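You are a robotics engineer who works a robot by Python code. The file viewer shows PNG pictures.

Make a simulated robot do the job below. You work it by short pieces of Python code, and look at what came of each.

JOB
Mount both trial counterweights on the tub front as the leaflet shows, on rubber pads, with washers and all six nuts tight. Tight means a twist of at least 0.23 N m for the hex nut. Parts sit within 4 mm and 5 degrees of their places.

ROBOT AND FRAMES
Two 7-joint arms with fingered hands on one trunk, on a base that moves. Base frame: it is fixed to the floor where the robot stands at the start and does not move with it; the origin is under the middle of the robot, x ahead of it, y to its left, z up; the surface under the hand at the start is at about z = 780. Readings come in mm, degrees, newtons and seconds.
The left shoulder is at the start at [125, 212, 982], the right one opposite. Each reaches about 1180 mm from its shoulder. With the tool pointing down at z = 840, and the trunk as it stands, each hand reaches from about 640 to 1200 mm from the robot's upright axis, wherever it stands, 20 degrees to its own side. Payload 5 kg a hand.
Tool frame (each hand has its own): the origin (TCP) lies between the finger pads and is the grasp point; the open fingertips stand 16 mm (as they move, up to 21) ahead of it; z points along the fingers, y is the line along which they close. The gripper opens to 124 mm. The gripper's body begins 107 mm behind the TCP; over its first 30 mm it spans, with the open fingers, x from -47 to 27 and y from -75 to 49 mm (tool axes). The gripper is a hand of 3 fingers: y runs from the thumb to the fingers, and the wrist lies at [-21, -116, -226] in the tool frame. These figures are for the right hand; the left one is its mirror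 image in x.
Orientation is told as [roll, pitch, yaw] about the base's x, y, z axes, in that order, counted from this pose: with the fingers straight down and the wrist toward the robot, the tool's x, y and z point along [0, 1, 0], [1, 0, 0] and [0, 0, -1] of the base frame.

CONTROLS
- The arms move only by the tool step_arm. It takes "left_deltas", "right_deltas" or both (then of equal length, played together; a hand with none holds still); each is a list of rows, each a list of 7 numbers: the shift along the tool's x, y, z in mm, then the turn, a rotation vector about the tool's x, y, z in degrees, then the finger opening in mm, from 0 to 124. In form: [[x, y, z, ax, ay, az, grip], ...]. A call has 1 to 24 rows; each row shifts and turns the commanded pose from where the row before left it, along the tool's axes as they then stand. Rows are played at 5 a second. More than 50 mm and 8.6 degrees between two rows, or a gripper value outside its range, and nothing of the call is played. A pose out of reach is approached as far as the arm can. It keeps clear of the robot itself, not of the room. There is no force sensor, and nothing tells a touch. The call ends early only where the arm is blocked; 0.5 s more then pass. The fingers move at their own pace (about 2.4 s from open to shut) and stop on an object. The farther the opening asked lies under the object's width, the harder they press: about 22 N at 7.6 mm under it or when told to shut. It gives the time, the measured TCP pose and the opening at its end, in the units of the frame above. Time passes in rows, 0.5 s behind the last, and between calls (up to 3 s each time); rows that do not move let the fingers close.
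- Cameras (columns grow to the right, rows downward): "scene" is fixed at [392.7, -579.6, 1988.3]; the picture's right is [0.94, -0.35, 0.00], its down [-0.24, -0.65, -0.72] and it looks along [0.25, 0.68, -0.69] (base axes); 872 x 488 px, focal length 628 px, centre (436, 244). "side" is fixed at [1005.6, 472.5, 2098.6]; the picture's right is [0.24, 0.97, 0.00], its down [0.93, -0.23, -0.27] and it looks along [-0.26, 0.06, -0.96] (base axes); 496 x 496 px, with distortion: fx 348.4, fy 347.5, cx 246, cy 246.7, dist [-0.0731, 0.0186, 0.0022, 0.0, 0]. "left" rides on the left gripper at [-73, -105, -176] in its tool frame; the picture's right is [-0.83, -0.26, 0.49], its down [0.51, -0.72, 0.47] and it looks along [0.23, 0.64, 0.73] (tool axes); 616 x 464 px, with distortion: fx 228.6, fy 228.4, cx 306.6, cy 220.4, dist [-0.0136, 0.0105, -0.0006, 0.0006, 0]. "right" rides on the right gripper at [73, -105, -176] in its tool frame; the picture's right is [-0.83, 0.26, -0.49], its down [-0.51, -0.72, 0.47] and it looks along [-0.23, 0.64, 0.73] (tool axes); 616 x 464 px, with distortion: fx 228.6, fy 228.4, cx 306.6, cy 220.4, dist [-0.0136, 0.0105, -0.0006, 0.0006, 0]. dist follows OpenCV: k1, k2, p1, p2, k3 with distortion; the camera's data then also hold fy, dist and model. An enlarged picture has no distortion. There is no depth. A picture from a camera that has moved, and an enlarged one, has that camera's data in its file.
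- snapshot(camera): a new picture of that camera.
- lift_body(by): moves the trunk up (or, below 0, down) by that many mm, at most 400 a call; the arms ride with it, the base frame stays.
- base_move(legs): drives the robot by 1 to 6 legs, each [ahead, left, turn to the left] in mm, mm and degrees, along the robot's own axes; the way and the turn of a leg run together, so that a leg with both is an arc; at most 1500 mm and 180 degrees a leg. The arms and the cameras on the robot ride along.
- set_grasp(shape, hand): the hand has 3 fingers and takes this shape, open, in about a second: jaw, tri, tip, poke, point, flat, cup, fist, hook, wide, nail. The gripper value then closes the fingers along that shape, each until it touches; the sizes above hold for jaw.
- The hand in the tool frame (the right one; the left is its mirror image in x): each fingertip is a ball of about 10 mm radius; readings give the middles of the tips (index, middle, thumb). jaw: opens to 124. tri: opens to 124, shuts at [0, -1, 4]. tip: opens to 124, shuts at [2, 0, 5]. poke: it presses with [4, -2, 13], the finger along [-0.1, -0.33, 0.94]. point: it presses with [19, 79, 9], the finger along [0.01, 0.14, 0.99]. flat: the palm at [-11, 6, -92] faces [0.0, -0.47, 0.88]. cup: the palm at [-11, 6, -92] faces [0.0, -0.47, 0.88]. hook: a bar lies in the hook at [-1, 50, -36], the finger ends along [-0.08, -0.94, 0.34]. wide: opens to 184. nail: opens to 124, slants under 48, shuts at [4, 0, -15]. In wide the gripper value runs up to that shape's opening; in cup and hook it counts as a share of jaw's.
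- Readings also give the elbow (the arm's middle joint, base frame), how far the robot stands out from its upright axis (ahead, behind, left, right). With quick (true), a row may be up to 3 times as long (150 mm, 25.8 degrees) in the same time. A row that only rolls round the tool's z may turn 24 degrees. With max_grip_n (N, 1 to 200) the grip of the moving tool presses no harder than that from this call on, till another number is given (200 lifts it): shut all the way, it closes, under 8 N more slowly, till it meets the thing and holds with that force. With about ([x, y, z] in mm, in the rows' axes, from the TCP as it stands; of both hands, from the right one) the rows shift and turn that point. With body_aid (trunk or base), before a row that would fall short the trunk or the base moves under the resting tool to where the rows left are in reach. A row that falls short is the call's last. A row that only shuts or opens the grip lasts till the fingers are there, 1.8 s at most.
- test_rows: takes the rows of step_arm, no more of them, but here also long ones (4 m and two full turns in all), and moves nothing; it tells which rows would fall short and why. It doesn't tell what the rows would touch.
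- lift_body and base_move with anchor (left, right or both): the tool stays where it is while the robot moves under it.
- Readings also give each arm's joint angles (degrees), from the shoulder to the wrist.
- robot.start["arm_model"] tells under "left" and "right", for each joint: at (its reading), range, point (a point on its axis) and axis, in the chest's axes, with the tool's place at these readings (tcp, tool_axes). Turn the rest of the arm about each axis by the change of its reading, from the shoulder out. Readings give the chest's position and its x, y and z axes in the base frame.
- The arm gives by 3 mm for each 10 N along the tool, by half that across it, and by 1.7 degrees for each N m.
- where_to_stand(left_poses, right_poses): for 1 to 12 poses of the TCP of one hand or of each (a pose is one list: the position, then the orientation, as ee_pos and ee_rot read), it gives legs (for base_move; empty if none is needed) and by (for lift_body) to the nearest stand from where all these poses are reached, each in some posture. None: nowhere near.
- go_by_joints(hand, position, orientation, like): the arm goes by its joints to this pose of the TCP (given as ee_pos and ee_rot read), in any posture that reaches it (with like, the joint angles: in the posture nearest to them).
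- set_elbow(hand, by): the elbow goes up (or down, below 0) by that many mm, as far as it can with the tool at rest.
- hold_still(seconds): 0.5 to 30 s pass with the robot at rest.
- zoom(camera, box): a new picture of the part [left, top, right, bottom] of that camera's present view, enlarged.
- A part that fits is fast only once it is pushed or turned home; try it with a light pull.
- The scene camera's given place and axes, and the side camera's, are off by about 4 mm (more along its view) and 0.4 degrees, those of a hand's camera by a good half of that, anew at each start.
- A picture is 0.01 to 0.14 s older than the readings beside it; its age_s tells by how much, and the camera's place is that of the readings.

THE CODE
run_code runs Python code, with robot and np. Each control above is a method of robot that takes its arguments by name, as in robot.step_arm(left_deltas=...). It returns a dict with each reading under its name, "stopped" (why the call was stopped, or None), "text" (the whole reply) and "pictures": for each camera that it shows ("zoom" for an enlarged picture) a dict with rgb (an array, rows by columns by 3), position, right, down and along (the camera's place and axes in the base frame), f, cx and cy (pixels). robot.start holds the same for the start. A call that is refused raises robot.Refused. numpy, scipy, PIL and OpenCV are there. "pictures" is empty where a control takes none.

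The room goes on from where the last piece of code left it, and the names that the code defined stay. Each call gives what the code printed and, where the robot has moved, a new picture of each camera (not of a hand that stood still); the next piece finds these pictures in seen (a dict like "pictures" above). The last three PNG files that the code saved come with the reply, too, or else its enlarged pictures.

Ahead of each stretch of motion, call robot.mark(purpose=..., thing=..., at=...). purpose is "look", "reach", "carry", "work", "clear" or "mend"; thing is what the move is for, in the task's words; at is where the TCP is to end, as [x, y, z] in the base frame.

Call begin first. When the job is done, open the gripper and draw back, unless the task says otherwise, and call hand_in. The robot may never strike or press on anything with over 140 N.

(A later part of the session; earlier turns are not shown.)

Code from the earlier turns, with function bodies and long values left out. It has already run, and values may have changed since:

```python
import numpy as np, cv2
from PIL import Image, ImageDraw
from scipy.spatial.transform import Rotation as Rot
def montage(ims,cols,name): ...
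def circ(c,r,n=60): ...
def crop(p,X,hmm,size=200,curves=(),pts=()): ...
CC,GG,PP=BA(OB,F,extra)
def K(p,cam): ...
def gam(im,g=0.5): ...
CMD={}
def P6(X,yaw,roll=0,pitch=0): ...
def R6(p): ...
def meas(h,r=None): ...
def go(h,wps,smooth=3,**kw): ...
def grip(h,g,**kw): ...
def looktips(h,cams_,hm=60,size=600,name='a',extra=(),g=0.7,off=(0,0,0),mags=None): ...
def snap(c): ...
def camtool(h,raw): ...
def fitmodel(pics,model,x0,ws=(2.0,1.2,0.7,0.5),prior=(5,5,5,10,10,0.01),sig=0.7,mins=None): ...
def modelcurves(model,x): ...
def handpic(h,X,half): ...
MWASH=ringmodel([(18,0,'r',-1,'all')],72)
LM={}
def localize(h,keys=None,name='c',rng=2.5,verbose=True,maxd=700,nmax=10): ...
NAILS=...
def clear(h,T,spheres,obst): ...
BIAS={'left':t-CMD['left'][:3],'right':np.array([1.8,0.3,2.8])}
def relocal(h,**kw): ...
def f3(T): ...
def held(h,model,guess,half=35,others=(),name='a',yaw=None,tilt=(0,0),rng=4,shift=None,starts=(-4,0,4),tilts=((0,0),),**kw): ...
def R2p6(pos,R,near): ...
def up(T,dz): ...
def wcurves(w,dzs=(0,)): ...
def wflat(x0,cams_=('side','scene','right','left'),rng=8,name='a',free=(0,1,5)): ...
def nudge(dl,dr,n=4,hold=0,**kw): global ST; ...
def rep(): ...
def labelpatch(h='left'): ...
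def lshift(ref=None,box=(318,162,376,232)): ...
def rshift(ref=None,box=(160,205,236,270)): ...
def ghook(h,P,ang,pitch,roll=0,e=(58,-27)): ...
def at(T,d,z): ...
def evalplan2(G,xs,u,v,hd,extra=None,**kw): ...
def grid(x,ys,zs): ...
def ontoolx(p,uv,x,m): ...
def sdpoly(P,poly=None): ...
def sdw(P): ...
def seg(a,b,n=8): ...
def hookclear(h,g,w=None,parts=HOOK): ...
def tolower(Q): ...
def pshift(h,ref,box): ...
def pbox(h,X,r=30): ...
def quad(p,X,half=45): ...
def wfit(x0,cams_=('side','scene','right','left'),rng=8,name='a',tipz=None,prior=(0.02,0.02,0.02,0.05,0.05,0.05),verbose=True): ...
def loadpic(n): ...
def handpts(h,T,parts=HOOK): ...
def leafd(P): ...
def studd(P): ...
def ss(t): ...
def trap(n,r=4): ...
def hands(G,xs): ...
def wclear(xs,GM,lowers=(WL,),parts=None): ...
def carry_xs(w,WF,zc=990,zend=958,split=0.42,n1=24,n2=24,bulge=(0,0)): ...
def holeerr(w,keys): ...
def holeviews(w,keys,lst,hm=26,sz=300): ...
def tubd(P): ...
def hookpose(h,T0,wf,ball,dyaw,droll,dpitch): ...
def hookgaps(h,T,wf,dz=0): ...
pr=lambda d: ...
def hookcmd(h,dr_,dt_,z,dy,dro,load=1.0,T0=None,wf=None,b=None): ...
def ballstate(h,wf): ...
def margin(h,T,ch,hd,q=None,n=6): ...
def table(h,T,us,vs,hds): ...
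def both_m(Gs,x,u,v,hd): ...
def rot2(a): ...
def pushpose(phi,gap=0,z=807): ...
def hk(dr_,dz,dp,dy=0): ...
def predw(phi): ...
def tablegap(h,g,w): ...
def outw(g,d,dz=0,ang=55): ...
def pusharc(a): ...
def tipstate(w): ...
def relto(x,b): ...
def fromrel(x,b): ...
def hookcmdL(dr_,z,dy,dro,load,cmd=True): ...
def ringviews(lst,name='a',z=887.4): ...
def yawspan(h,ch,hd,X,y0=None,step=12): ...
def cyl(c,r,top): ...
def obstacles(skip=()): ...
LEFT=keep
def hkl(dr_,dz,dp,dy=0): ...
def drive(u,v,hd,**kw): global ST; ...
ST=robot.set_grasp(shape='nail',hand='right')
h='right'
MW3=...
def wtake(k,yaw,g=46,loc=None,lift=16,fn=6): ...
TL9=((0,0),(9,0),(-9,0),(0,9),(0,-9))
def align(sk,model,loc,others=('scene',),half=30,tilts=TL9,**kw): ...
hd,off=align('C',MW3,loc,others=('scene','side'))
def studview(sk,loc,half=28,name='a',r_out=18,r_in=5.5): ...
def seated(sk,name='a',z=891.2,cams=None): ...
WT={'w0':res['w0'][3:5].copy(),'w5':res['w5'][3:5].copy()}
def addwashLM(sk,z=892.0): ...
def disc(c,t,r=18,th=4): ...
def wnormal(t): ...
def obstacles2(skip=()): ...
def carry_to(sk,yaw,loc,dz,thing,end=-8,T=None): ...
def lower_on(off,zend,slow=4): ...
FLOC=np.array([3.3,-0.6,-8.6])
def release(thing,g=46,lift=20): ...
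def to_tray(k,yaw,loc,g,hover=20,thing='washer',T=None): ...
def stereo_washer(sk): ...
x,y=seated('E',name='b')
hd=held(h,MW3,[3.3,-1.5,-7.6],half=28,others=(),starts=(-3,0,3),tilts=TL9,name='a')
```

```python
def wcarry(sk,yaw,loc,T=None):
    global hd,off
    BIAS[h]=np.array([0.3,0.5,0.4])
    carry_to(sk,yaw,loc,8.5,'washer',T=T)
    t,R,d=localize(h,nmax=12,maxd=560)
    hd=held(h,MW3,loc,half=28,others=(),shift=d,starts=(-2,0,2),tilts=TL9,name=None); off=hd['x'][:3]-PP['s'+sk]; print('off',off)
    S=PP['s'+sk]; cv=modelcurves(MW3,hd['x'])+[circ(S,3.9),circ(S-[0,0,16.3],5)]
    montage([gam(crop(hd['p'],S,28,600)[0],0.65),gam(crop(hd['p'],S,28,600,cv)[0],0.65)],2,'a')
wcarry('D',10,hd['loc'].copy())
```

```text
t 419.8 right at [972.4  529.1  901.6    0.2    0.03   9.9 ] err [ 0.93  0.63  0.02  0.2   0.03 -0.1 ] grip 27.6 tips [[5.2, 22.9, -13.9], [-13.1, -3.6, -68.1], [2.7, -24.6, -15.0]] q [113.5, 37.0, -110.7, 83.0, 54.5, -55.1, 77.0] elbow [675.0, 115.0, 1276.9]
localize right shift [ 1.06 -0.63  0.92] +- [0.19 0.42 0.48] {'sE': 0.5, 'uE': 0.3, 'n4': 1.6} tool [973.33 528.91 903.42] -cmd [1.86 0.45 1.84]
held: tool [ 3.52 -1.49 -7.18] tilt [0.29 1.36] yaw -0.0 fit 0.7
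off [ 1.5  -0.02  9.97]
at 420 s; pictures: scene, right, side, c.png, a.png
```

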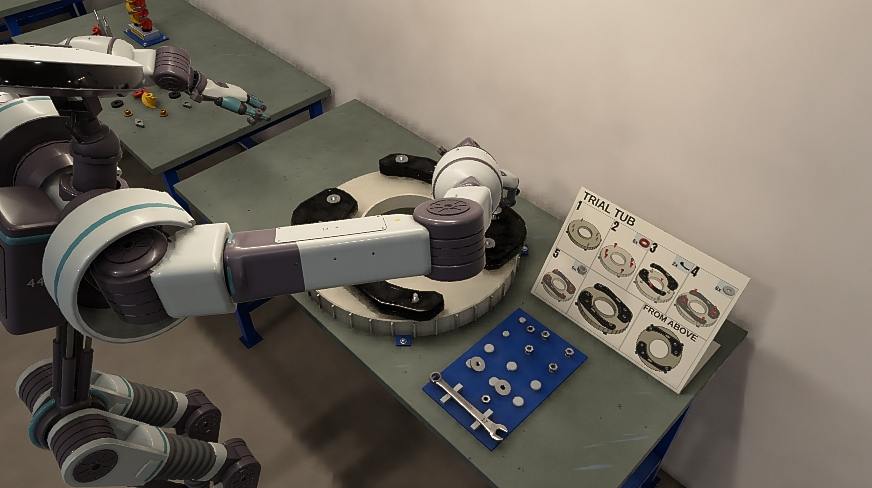

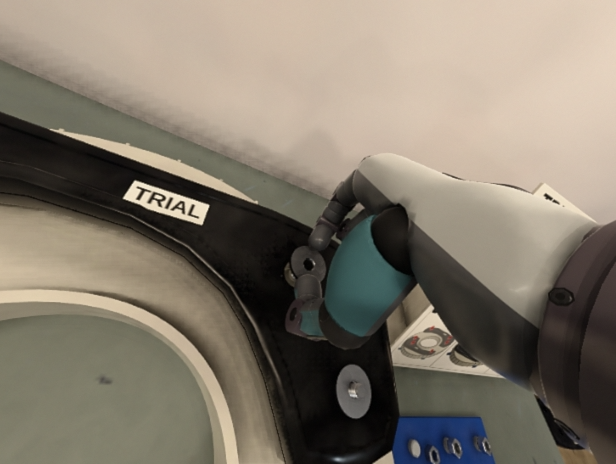

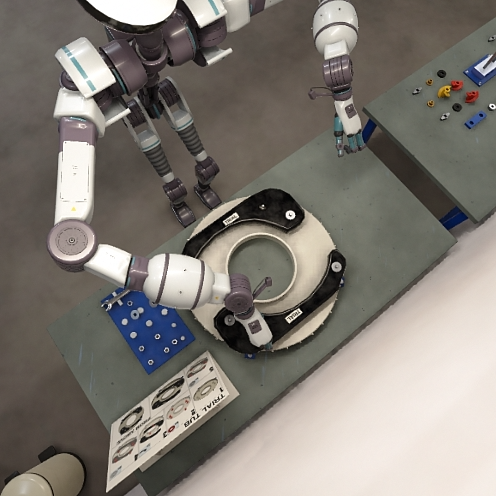

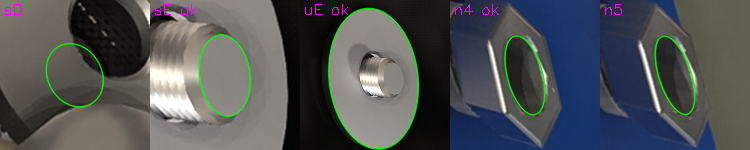

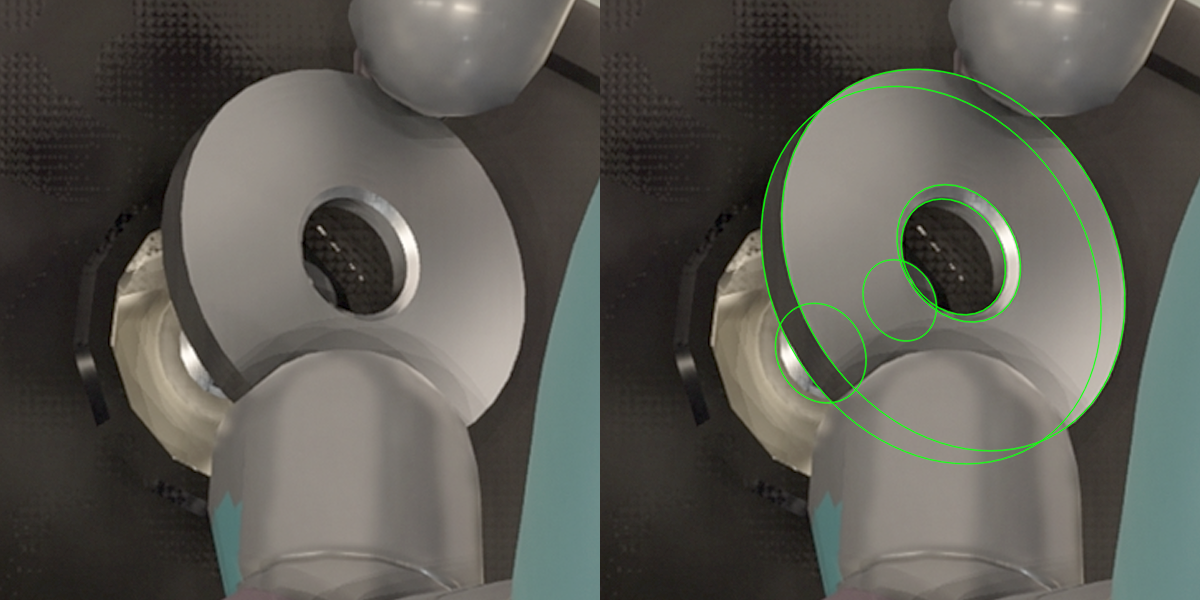

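```python
lower_on(off,-5.5,slow=5)
def quick(sk,half=28,name='a'):
    S=PP['s'+sk]; p,raw=handpic(h,S,half); Image.fromarray(gam(crop(p,S,half,500)[0],0.65)).save(name+'.png')
quick('D')
```

```text
t 421.3 right at [970.6  526.5  886.7    0.2    0.03   9.9 ] err [ 0.63 -1.99  0.59  0.2   0.03 -0.1 ] grip 27.5 tips [[5.2, 22.9, -13.9], [-13.1, -3.6, -68.1], [2.7, -24.6, -15.0]] q [112.3, 36.5, -111.5, 82.4, 53.6, -54.0, 78.1] elbow [674.8, 119.9, 1271.6]
at 421 s; pictures: scene, right, side, a.png
```

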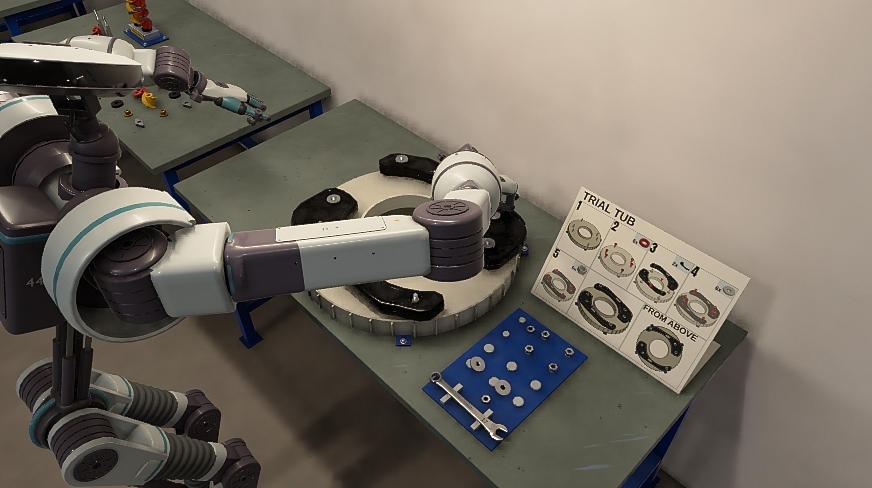

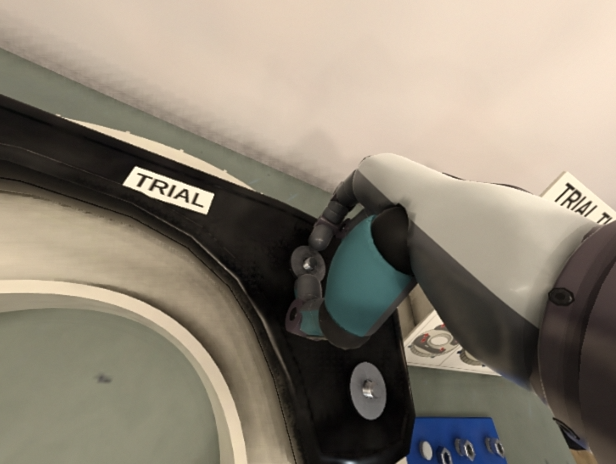

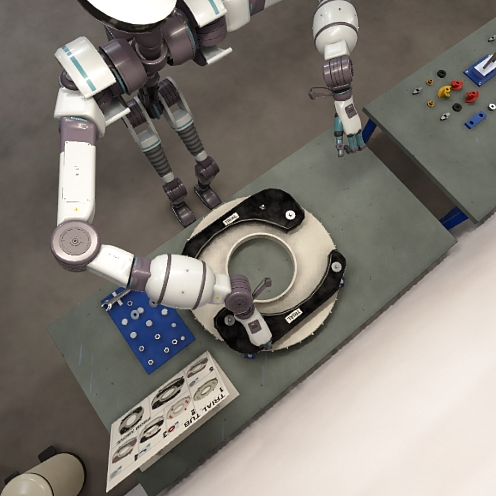

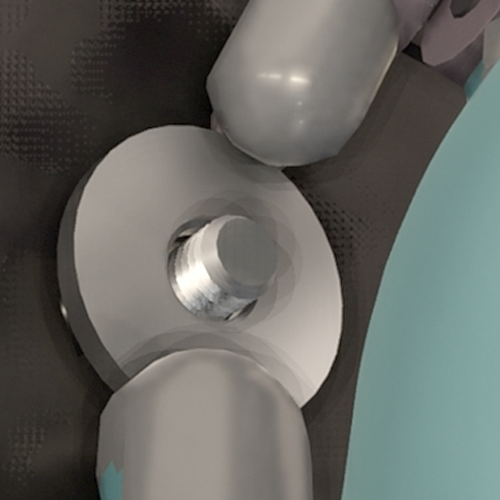

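```python
def aligned(k,yaw,loc,frac=1.0):
    n=wnormal(WT[k]); ax=np.cross([0,0,1],n); a=np.arcsin(np.linalg.norm(ax)); ax/=np.linalg.norm(ax)
    R=Rot.from_rotvec(ax*a*frac).as_matrix()@R6(P6([0,0,0],yaw))
    return R2p6(PP[k]-R@np.array(loc,float),R,yaw)
def nails(g):
    dy=(46-g)/2; return [(x,y-np.sign(y)*dy*(1 if z>-35 else 0.6),z,r) for x,y,z,r in NAILS]
def ballz(T,g=41):
    R=R6(T); return [(T[:3]+R@np.array(p_))[2] for p_ in((3.2,g/2+10.5,-14),(3.2,-g/2-11,-16.5))]
for k in('w0','w5'):
    for y in range(-30,90,6):
        # deepest pinch with both tips just on the tray
        lz=-16.0
        while min(np.array(ballz(aligned(k,y,[3.3,-0.8,lz])))-[794.8,796.0])<0: lz+=0.25
        T=aligned(k,y,[3.3,-0.8,lz]); ob=obstacles2((k,)); ob['tray']=lambda X:X[2]-785.4+2
        r_=sorted([(float(clear(h,T,nails(40),{n_:f})[0]),n_) for n_,f in ob.items()])[:3]
        print(k,y,lz,T[3:].round(1),r_)
```

```text
w0 -30 -1.75 [ 15.2  17.6 -30. ] [(1.5, 'tray'), (1.8, 'p2'), (9.5, 'w5')]
w0 -24 -2.0 [ 15.2  17.6 -24. ] [(0.4, 'p2'), (1.6, 'tray'), (12.5, 'w5')]
w0 -18 -2.5 [ 15.2  17.6 -18. ] [(0.3, 'p2'), (1.5, 'tray'), (16.0, 'p0')]
w0 -12 -3.25 [ 15.2  17.6 -12. ] [(1.4, 'tray'), (1.5, 'p2'), (15.3, 'p0')]
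w0 -6 -4.0 [15.2 17.6 -6. ] [(1.4, 'tray'), (4.0, 'p2'), (14.8, 'p0')]
w0 0 -4.75 [15.2 17.6  0. ] [(1.5, 'tray'), (7.1, 'p2'), (14.4, 'p0')]
w0 6 -5.75 [15.2 17.6  6. ] [(1.5, 'tray'), (7.2, 'p2'), (11.6, 'p1')]
w0 12 -7.0 [15.2 17.6 12. ] [(1.3, 'tray'), (7.9, 'p2'), (8.6, 'p1')]
w0 18 -8.0 [15.2 17.6 18. ] [(1.5, 'tray'), (5.1, 'p1'), (8.4, 'rest1')]
w0 24 -9.25 [15.2 17.6 24. ] [(1.5, 'tray'), (2.1, 'p1'), (5.1, 'rest1')]
w0 30 -10.75 [15.2 17.6 30. ] [(0.5, 'p1'), (1.4, 'tray'), (2.4, 'rest1')]
w0 36 -12.0 [15.2 17.6 36. ] [(1.1, 'p1'), (1.5, 'tray'), (1.8, 'rest1')]
w0 42 -13.5 [15.2 17.6 42. ] [(1.4, 'tray'), (1.7, 'p1'), (3.5, 'rest1')]
w0 48 -14.75 [15.2 17.6 48. ] [(1.5, 'tray'), (2.6, 'p1'), (7.4, 'rest1')]
w0 54 -15.25 [15.2 17.6 54. ] [(1.2, 'tray'), (4.2, 'p1'), (8.4, 'p0')]
w0 60 -13.75 [15.2 17.6 60. ] [(1.3, 'tray'), (6.7, 'p1'), (7.9, 'p0')]
w0 66 -12.5 [15.2 17.6 66. ] [(1.0, 'tray'), (6.9, 'n0'), (7.6, 'p0')]
w0 72 -11.25 [15.2 17.6 72. ] [(-0.1, 'tray'), (5.1, 'p5'), (5.3, 'n0')]
w0 78 -10.0 [15.2 17.6 78. ] [(-1.2, 'tray'), (-0.0, 'p5'), (4.7, 'w5')]
w0 84 -8.75 [15.2 17.6 84. ] [(-5.6, 'p5'), (-2.1, 'tray'), (-1.1, 'w5')]
w5 -30 -5.0 [ 13.3   9.2 -30. ] [(1.4, 'tray'), (4.9, 'd0'), (8.3, 'd1')]
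w5 -24 -5.5 [ 13.3   9.2 -24. ] [(1.4, 'tray'), (5.3, 'd1'), (8.2, 'd0')]
w5 -18 -6.0 [ 13.3   9.2 -18. ] [(1.4, 'tray'), (3.4, 'd1'), (10.3, 'p5')]
w5 -12 -6.5 [ 13.3   9.2 -12. ] [(1.5, 'tray'), (2.7, 'd1'), (10.8, 'n0')]
w5 -6 -7.25 [13.3  9.2 -6. ] [(1.5, 'tray'), (3.1, 'd1'), (8.2, 'n0')]
w5 0 -8.0 [13.3  9.2  0. ] [(1.5, 'tray'), (4.6, 'd1'), (5.8, 'n0')]
w5 6 -8.75 [13.3  9.2  6. ] [(1.6, 'tray'), (3.8, 'n0'), (7.2, 'd1')]
w5 12 -9.75 [13.3  9.2 12. ] [(1.4, 'tray'), (2.1, 'n0'), (5.6, 'rest2')]
w5 18 -10.5 [13.3  9.2 18. ] [(-0.1, 'rest2'), (0.9, 'n0'), (1.6, 'tray')]
w5 24 -11.5 [13.3  9.2 24. ] [(-5.0, 'rest2'), (-0.8, 'n0'), (1.5, 'tray')]
w5 30 -12.5 [13.3  9.2 30. ] [(-8.3, 'rest2'), (-0.4, 'n0'), (1.5, 'tray')]
w5 36 -13.5 [13.3  9.2 36. ] [(-11.0, 'rest2'), (1.4, 'tray'), (2.1, 'n0')]
w5 42 -13.5 [13.3  9.2 42. ] [(-10.8, 'rest2'), (1.1, 'tray'), (5.5, 'n0')]
w5 48 -12.5 [13.3  9.2 48. ] [(-5.3, 'rest2'), (1.2, 'tray'), (7.7, 'p2')]
w5 54 -11.5 [13.3  9.2 54. ] [(0.9, 'rest2'), (1.3, 'tray'), (8.9, 'p5')]
w5 60 -10.75 [13.3  9.2 60. ] [(1.1, 'tray'), (7.1, 'rest2'), (7.2, 'p5')]
w5 66 -10.0 [13.3  9.2 66. ] [(0.8, 'tray'), (5.8, 'p5'), (9.6, 'd0')]
w5 72 -9.25 [13.3  9.2 72. ] [(0.1, 'tray'), (4.7, 'p5'), (5.1, 'd0')]
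w5 78 -8.5 [13.3  9.2 78. ] [(-0.4, 'tray'), (0.6, 'd0'), (4.2, 'p5')]
w5 84 -7.75 [13.3  9.2 84. ] [(-3.9, 'd0'), (-0.9, 'tray'), (4.2, 'p5')]
at 421 s; pictures: none, as the robot has not moved
```

```python
release('washer',g=42)
x,y=seated('D',name='b')
assert np.hypot(*x[3:5])<2
addwashLM('D',891.3)
BIAS[h]=np.array([-0.3,0.3,0.6])
G=aligned('w0',53,[3.3,-0.8,-15.2]); G[:3]-=BIAS[h]
to_tray('w0',53,None,42,hover=26,T=G)
t,R=relocal(h,nmax=10,maxd=420)
raw=snap(h); tc,Rc=camtool(h,raw); d=t-tc
p,_=handpic(h,PP['w0'],30); p['position']=p['position']+d
x,fr=fitmodel([p],MW3,np.r_[PP['w0'],WT['w0'],0],ws=(2,1.5,1,0.7,0.5),prior=(2,2,0.5,10,10,0.01)); print(x,fr,PP['w0'],WT['w0'])
montage([gam(crop(p,x[:3],45,600,modelcurves(MW3,x))[0],0.8)],1,'a')
```

```text
stud shift [-1.08  0.    0.  ] 0.52 washer - stud [ -0.24   0.35 -10.03] tilt [-0.3  0.1] 0.66
t 426.9 right at [771.8  177.3  805.8   15.01  17.61  52.87] err [-0.3  -0.75 -0.36 -0.22 -0.01 -0.13] grip 41.4 tips [[4.5, 31.7, -13.8], [-12.9, -4.1, -57.0], [3.0, -32.4, -15.7]] q [99.1, 80.7, -110.2, 95.4, 138.9, -32.6, -46.7] elbow [480.4, -189.8, 1246.2]
localize right shift [ 0.36 -0.51  0.09] +- [0.25 0.18 0.78] {'n0': 0.2} tool [772.47 179.09 804.61] -cmd [ 0.37  1.04 -1.56]
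[774.04 175.9  792.89  14.78  17.64  -0.  ] 0.5671641791044776 [773.43 175.59 796.  ] [15.23 17.62]
at 427 s; pictures: scene, right, side, b.png, c.png, a.png
```

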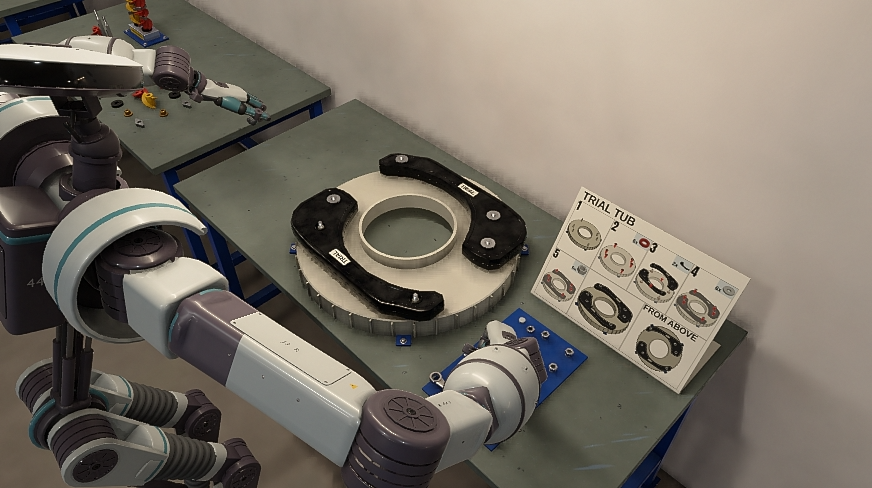

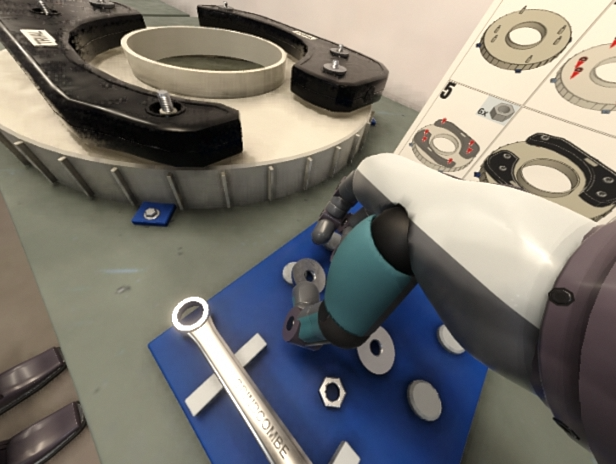

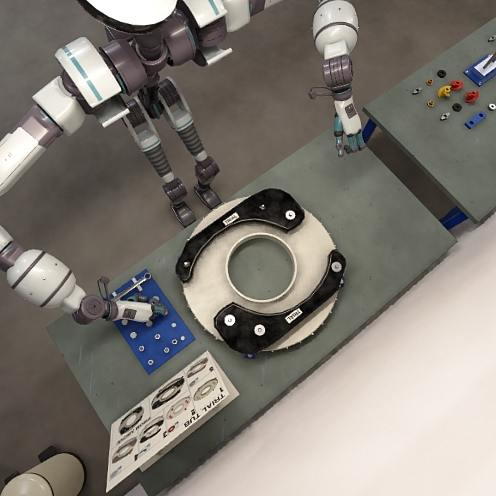

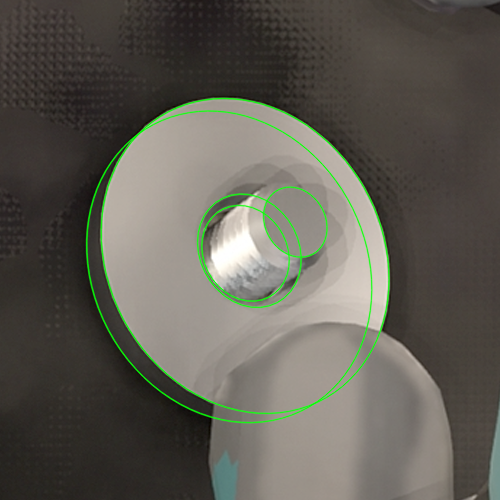

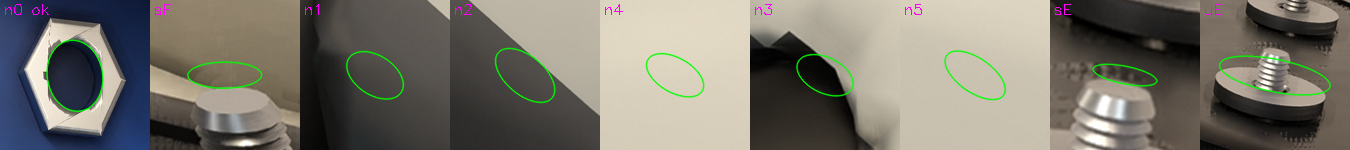

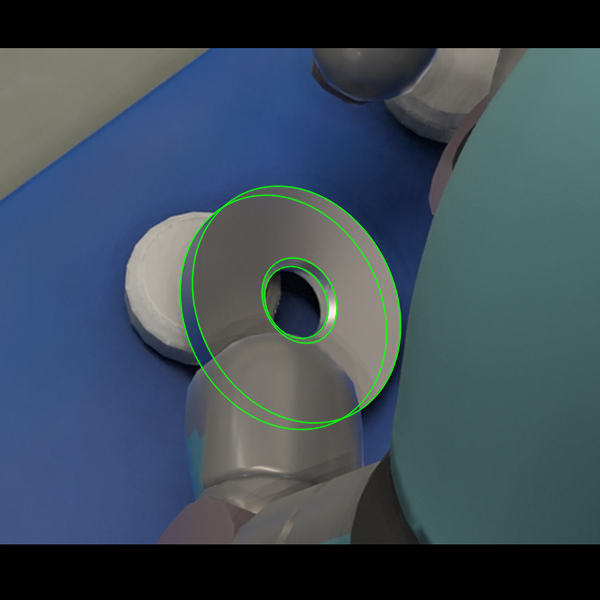

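```python
t,R,d=localize(h,keys=['n0','sF','sE','uE','sD','uD','sA'],rng=5.5,nmax=10,maxd=700)
p,_=handpic(h,PP['w0'],30); p['position']=p['position']+d
x,fr=fitmodel([p],MW3,np.r_[PP['w0'],WT['w0'],0],ws=(2,1.5,1,0.7,0.5),prior=(2,2,2,10,10,0.01)); print(x,fr,PP['w0'],WT['w0'])
```

```text
localize right shift [ 0.36 -0.51  0.09] +- [0.25 0.18 0.78] {'n0': 0.2} tool [772.47 179.09 804.61] -cmd [ 0.37  1.04 -1.56]
[774.06 175.93 792.86  14.72  17.65   0.  ] 0.5671641791044776 [773.43 175.59 796.  ] [15.23 17.62]
at 427 s; pictures: c.png
```

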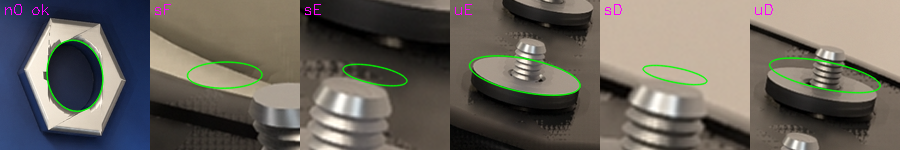

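```python
BIAS[h]=np.array([-0.2,0.7,1.3])
def wtake2(k,G,g,lift=18,fn=6):
    G=G.copy(); G[:3]-=BIAS[h]
    go(h,[(up(G,8),g,11),(G,g,4)],smooth=2,quiet=True); e=meas(h)-CMD[h][:6]; print('err at bottom',e.round(1),ST[h+'_fingertips'])
    grip(h,0,max_grip_n=fn,quiet=True); LM.pop(k,None); LEFT.discard(k)
    print('width',ST[h+'_grip_width'],ST[h+'_fingertips'])
    assert 24<ST[h+'_grip_width']<41
    if lift: go(h,[(up(G,lift),0,8)],smooth=1)
wtake2('w0',aligned('w0',53,[3.3,-0.8,-15.2]),42)
hd=held(h,MW3,[3.3,-1.0,-15],half=28,others=(),starts=(-3,0,3),tilt=tuple(WT['w0']),tilts=TL9,name='a')
def ntool(hd): return hd['Rc'].T@wnormal(hd['x'][3:5])
print(ntool(hd))
```

```text
err at bottom [-0.3 -0.3  2.5 -0.  -0.2  0. ] [[4.2, 31.4, -15.4], [-12.9, -4.1, -57.0], [2.7, -32.6, -16.9]]
width 35.4 [[3.8, 26.3, -15.6], [-12.9, -4.1, -57.0], [2.3, -27.3, -17.1]]
t 430.1 right at [771.5  177.6  797.3   14.95  17.53  52.86] err [-0.5  -0.05 -0.16 -0.28 -0.09 -0.14] grip 27.1 tips [[4.7, 23.0, -15.6], [-13.4, -5.5, -65.2], [2.8, -25.2, -16.1]] q [97.0, 80.3, -108.8, 94.8, 139.4, -32.3, -47.6] elbow [482.6, -188.6, 1245.1]
held: tool [-0.43 -1.78 -4.25] tilt [ -8.83 -17.31] yaw 0.0 fit 0.56
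[ 0.67 -0.04 -0.74]
at 430 s; pictures: scene, right, side, a.png
```

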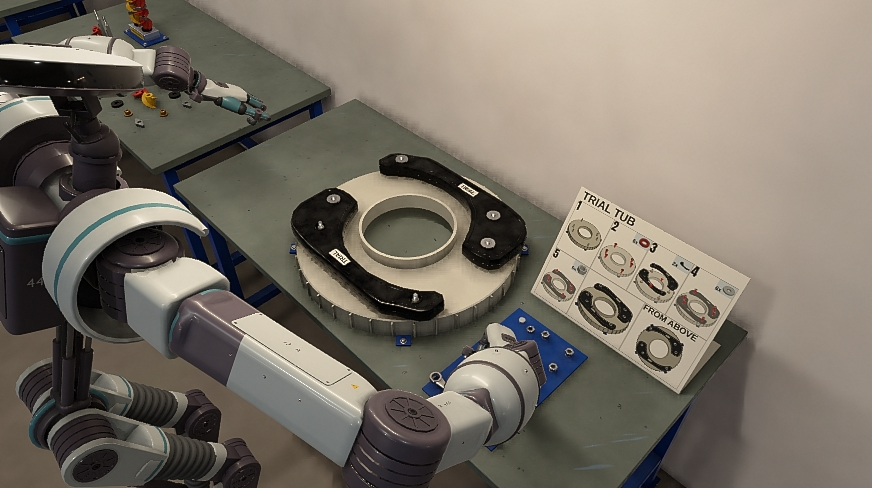

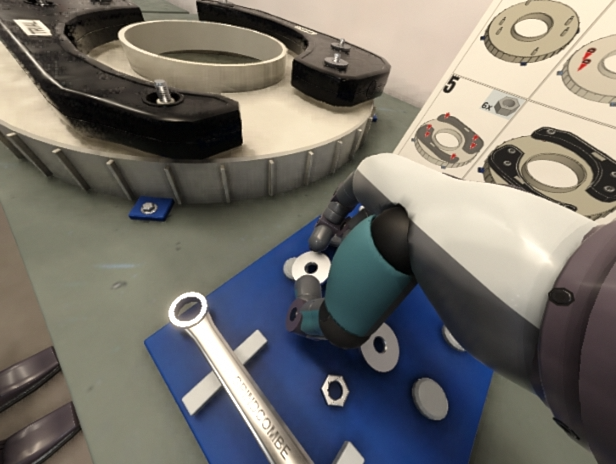

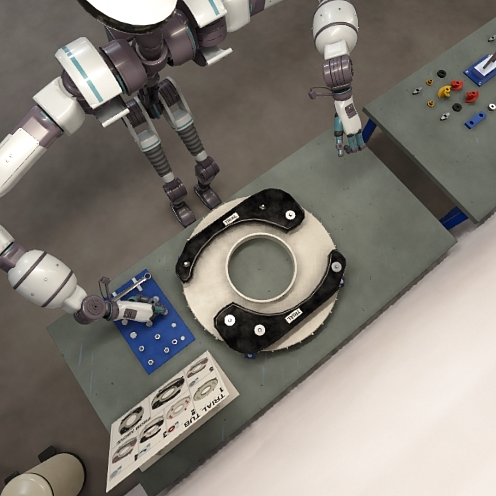

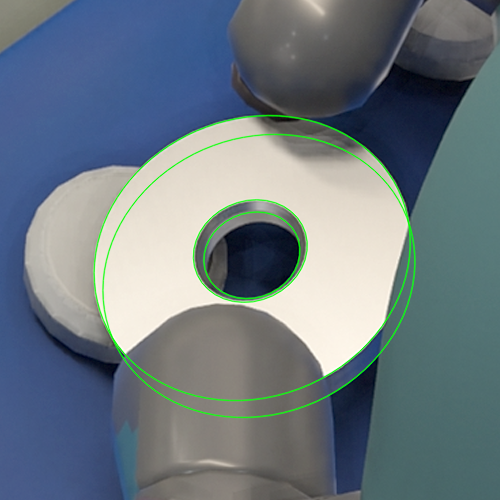

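```python
print(hd['x'],hd['tc'],wnormal(hd['x'][3:5]))
looktips(h,['right','scene','side'],hm=40,name='a',extra=modelcurves(MW3,hd['x']))
raw=snap(h); tc,Rc=camtool(h,raw); ims=[]
for k in('n0','w5'):
    X=PP[k]; p,_=handpic(h,X,30)
    if k=='w5': x0=np.r_[X,WT[k],0]; x,fr=fitmodel([p],MW3,x0,ws=(3,2,1.5,1,0.7,0.5),prior=(5,5,5,10,10,0.01)); print(k,x,fr,x[:3]-X); ims.append(crop(p,X,30,400,modelcurves(MW3,x))[0])
montage(ims,1,'b')
```

```text
[772.07 175.38 801.12  -8.83 -17.31   0.  ] [771.56 178.13 797.43] [-0.3   0.15  0.94]
w5 [801.02  99.07 791.99  13.25   9.08  -0.  ] 0.6766169154228856 [ 0.16 -0.57 -2.25]
at 430 s; pictures: a.png, b.png
```

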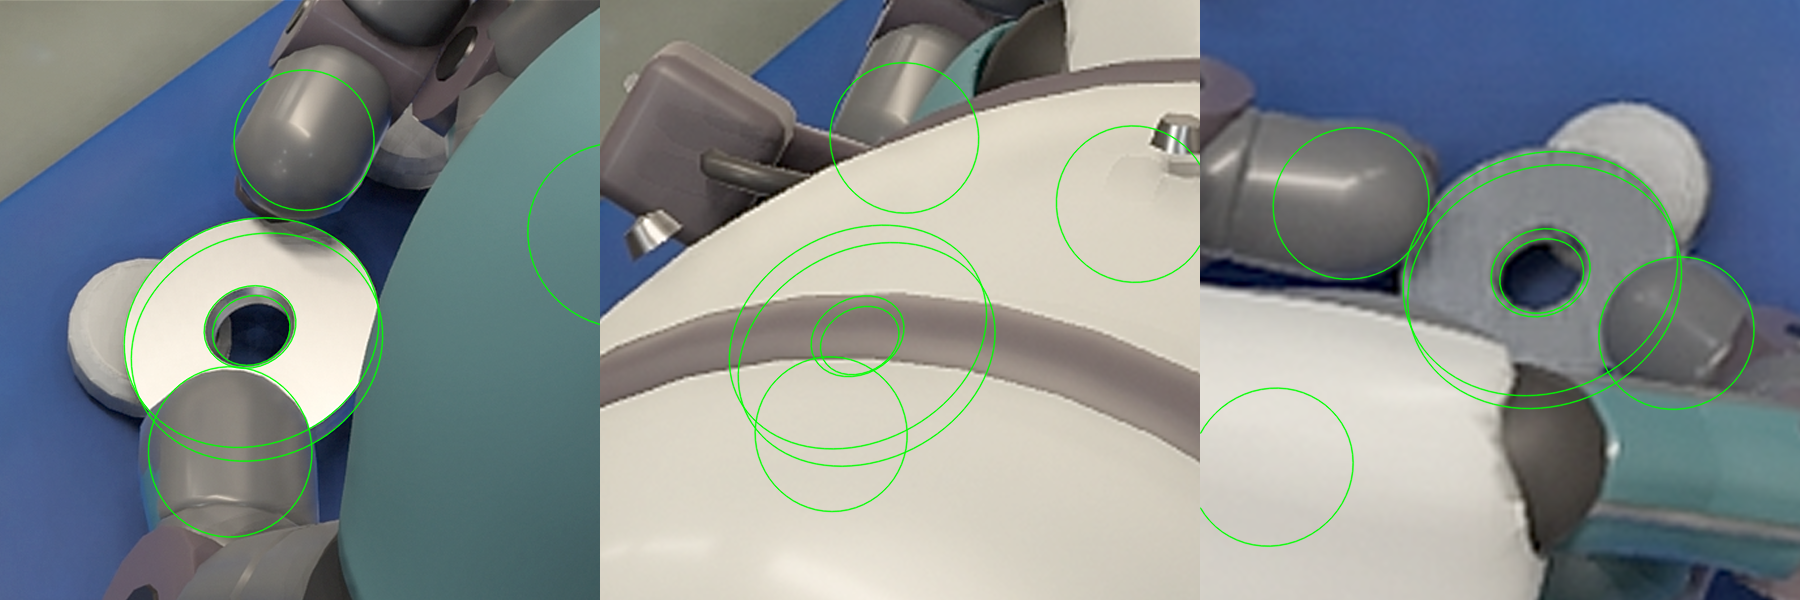

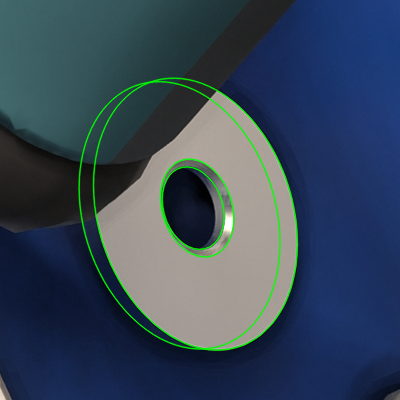

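```python
G=aligned('w0',53,[3.3,-0.8,-15.2]); BIAS[h]=np.array([-0.3,0.5,0.8]); G[:3]-=BIAS[h]
robot.mark(purpose='mend',thing='washer',at=f3(G))
T=up(CMD[h][:6],-7.5)
go(h,[(T,0,4),(T,40,1),(T,40,2)],smooth=1)
raw=snap(h); tc,Rc=camtool(h,raw); ims=[]
p,_=handpic(h,PP['w5'],30); x5,fr=fitmodel([p],MW3,np.r_[PP['w5'],WT['w5'],0],ws=(3,2,1.5,1,0.7,0.5),prior=(5,5,5,10,10,0.01)); d=PP['w5']-x5[:3]; print('shift by w5',d,fr)
hd=held(h,MW3,Rc.T@(PP['w0']-tc-d),half=28,others=('side',),shift=d,starts=(-3,0,3),tilt=tuple(WT['w0']),tilts=TL9,name='a'); print(hd['x'],PP['w0'],WT['w0'],hd['tc']-CMD[h][:3])
```

```text
t 432.0 right at [770.8  177.1  789.7   14.95  17.53  52.86] err [-1.2  -0.55 -0.26 -0.28 -0.09 -0.14] grip 39.6 tips [[3.6, 30.1, -14.8], [-13.0, -4.6, -56.6], [2.5, -31.1, -16.6]] q [95.9, 79.9, -108.5, 94.2, 140.4, -31.9, -49.0] elbow [481.5, -186.7, 1242.6]
shift by w5 [0.68 0.66 1.25] 0.6633663366336634
held: tool [-1.21 -1.3  -5.8 ] tilt [15.84 15.74] yaw -0.0 fit 0.51
[772.82 174.3  795.88  15.84  15.74  -0.  ] [773.43 175.59 796.  ] [15.23 17.62] [-1.02 -0.18  1.09]
at 432 s; pictures: scene, right, side, a.png
```

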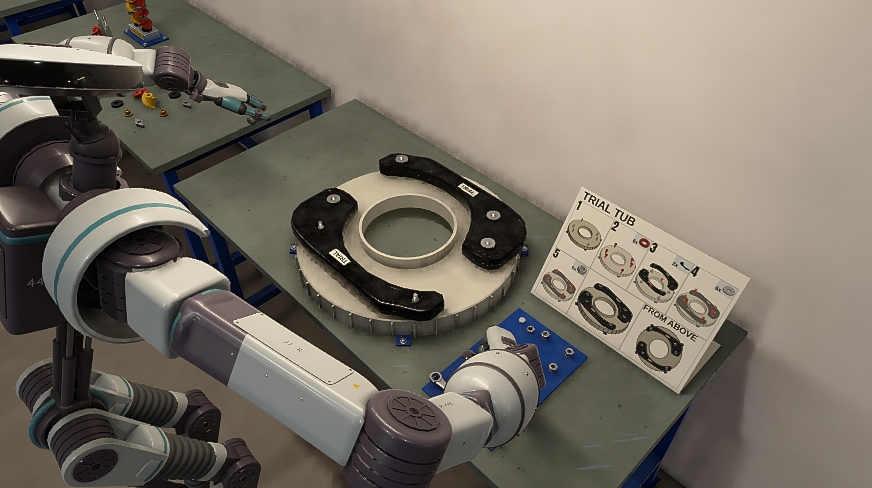

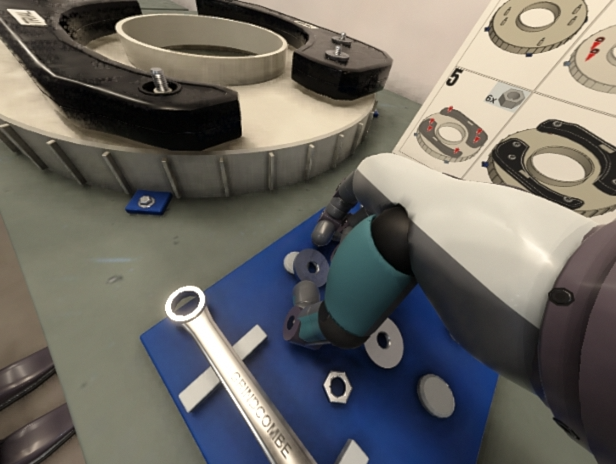

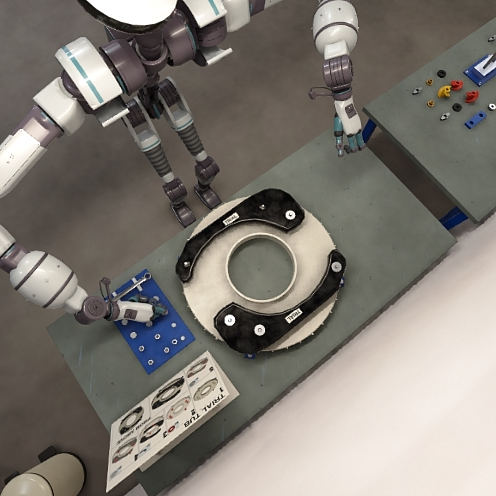

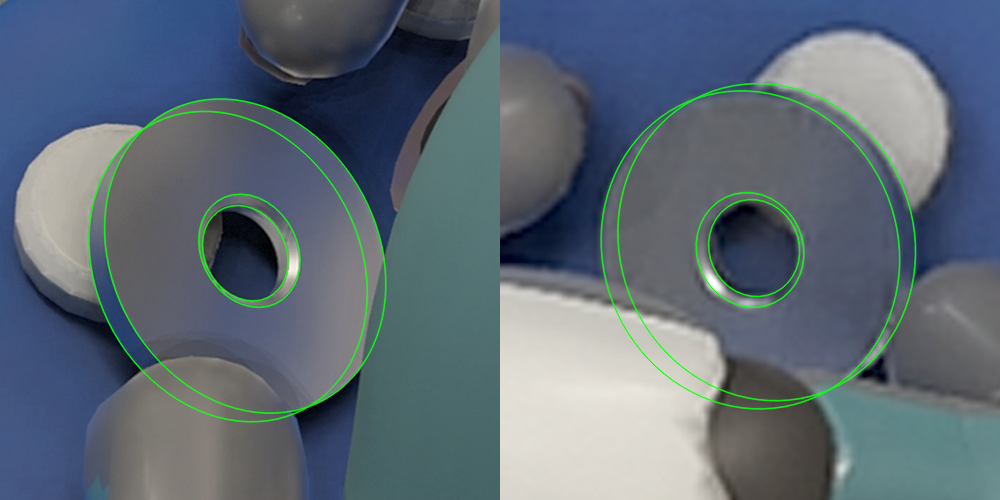

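```python
PP['w0']=hd['x'][:3].copy(); BIAS[h]=hd['tc']-CMD[h][:3]
G=aligned('w0',53,[3.3,-0.8,-14.6]); G[:3]-=BIAS[h]
robot.mark(purpose='reach',thing='washer',at=f3(G))
def shut(fn,wmax,n=3):
    for i in range(n):
        grip(h,0,max_grip_n=fn,quiet=True); w=ST[h+'_grip_width']; print('width',w,ST[h+'_fingertips'])
        if w<wmax: break
    return w
go(h,[(G,40,5)],smooth=1)
w=shut(7,30.5)
hd=held(h,MW3,[3.3,-1.0,-14.6],half=28,others=(),starts=(-3,0,3),tilt=tuple(WT['w0']),tilts=TL9,name='a'); print(ntool(hd))
```

```text
t 432.8 right at [772.2  176.8  782.5   15.05  17.58  52.99] err [-0.19 -0.28  2.39 -0.17 -0.04 -0.01] grip 40.2 tips [[4.7, 30.0, -15.1], [-13.0, -4.6, -56.6], [2.2, -30.9, -17.7]] q [94.6, 79.2, -108.0, 93.2, 141.9, -31.7, -50.7] elbow [486.5, -184.9, 1237.2]
width 32.6 [[5.0, 25.4, -15.1], [-13.0, -4.6, -56.6], [2.9, -26.2, -15.8]]
width 29.4 [[3.5, 22.6, -15.1], [-13.2, -4.1, -62.9], [2.7, -24.5, -17.5]]
held: tool [  2.95  -1.62 -12.62] tilt [16.37 15.1 ] yaw 0.0 fit 0.6
[ 0.02 -0.04 -1.  ]
at 434 s; pictures: scene, right, side, a.png
```

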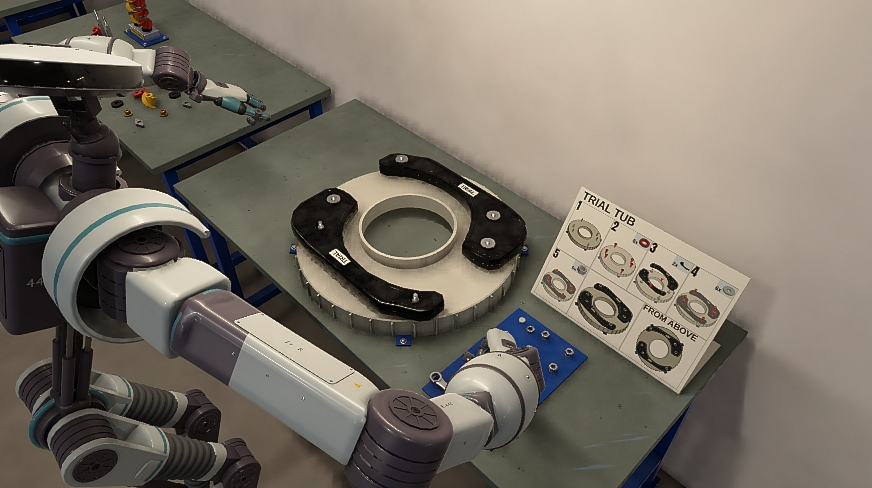

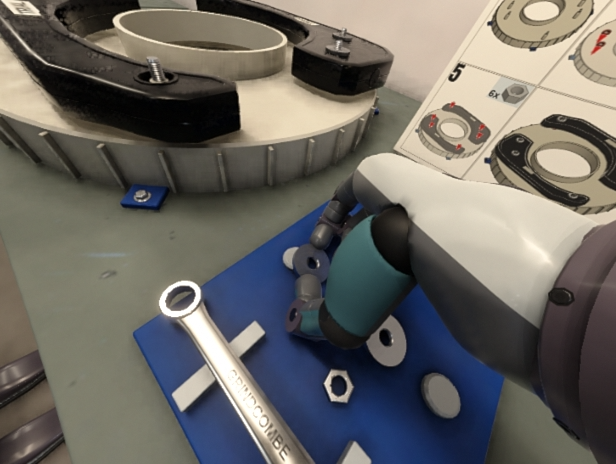

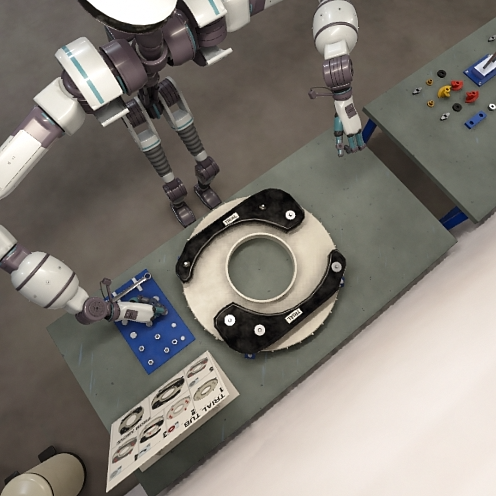

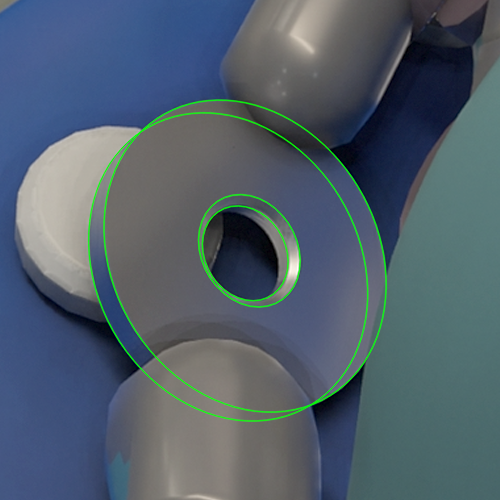

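```python
robot.mark(purpose='carry',thing='washer',at=f3(up(CMD[h][:6],22)))
go(h,[(up(CMD[h][:6],22),0,8)],smooth=1)
hd=held(h,MW3,hd['loc'],half=28,others=(),starts=(-3,0,3),tilt=tuple(WT['w0']),tilts=TL9,name='a'); print(ntool(hd))
```

```text
t 435.3 right at [773.2  175.8  801.8   14.98  17.5   52.76] err [ 0.81 -1.28 -0.31 -0.25 -0.12 -0.24] grip 26.1 tips [[4.5, 22.8, -14.1], [-13.0, -3.7, -66.0], [3.2, -24.8, -16.0]] q [96.4, 80.7, -107.5, 95.1, 138.4, -32.8, -46.6] elbow [476.3, -191.8, 1243.2]
held: tool [ 2.84 -2.11 -9.53] tilt [17.8   7.99] yaw -0.0 fit 0.62
[ 0.1  -0.14 -0.99]
at 435 s; pictures: scene, right, side, a.png
```

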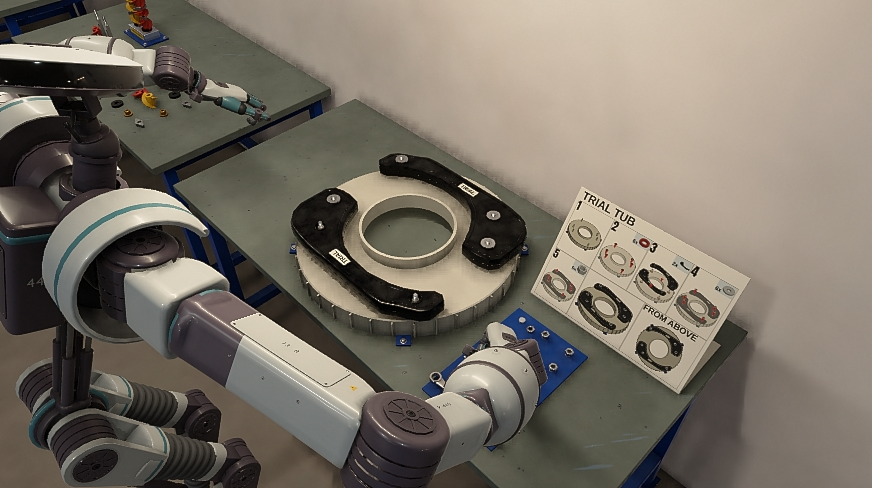

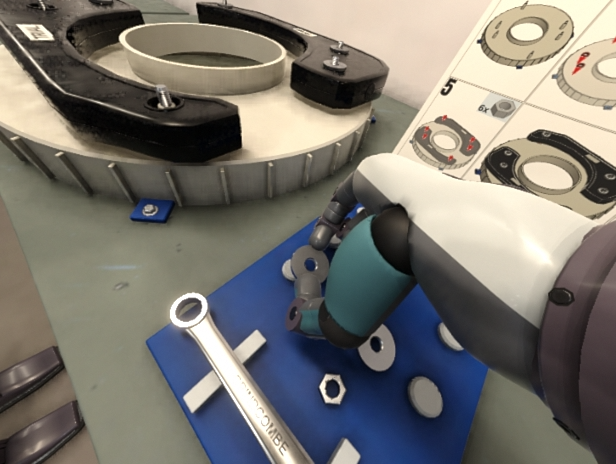

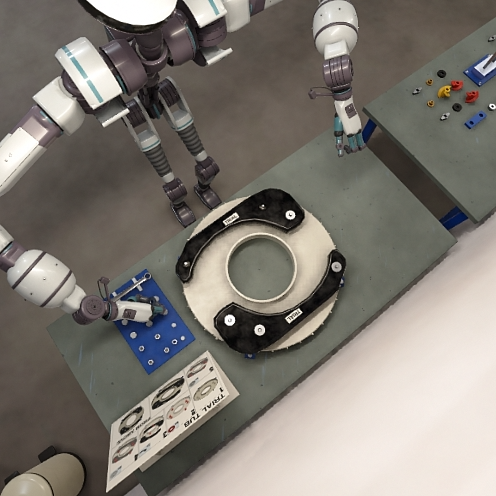

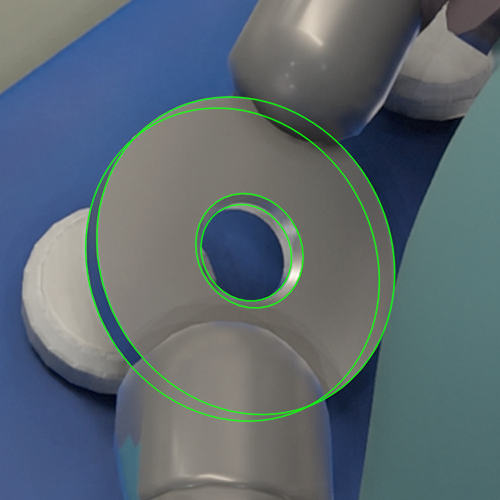

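```python
def level_pose(X,yaw,loc,nt):
    R0=R6(P6([0,0,0],yaw)); n=R0@nt; ax=np.cross(n,[0,0,1]); s=np.linalg.norm(ax)
    R=Rot.from_rotvec(ax/max(s,1e-9)*np.arcsin(s)).as_matrix()@R0
    T=R2p6(np.array(X)-R@np.array(loc),R,yaw); T[:3]-=BIAS[h]; return T
BIAS[h]=np.array([0.3,0.5,0.6]); loc=hd['loc'].copy(); nt=ntool(hd)
T=level_pose(PP['sF']+[0,0,9],35,loc,nt); print(T)
wcarry('F',35,loc,T=T)
print(ntool(hd))
```

```text
[683.66 334.46 899.07   0.15   9.8   35.  ]
t 438.6 right at [684.9  334.1  900.6    0.     9.67  35.11] err [ 1.24 -0.36  1.53 -0.15 -0.12  0.11] grip 24.9 tips [[4.1, 21.7, -14.5], [-13.6, -4.3, -65.6], [3.2, -24.8, -16.0]] q [111.3, 74.4, -110.0, 128.2, 55.1, -50.4, 55.6] elbow [526.9, -157.2, 1267.8]
localize right shift [-0.39  1.1   1.11] +- [0.23 0.14 0.18] {'sE': 0.1, 'uE': 0.4, 'n0': 2.7, 'sD': 1.2, 'uD': 2.9} tool [684.95 336.59 901.16] -cmd [1.29 2.14 2.09]
held: tool [ 2.86 -2.4  -8.89] tilt [-0.71 -1.77] yaw -0.0 fit 0.58
off [0.62 1.49 9.9 ]
[ 0.13 -0.16 -0.98]
at 439 s; pictures: scene, right, side, c.png, a.png
```

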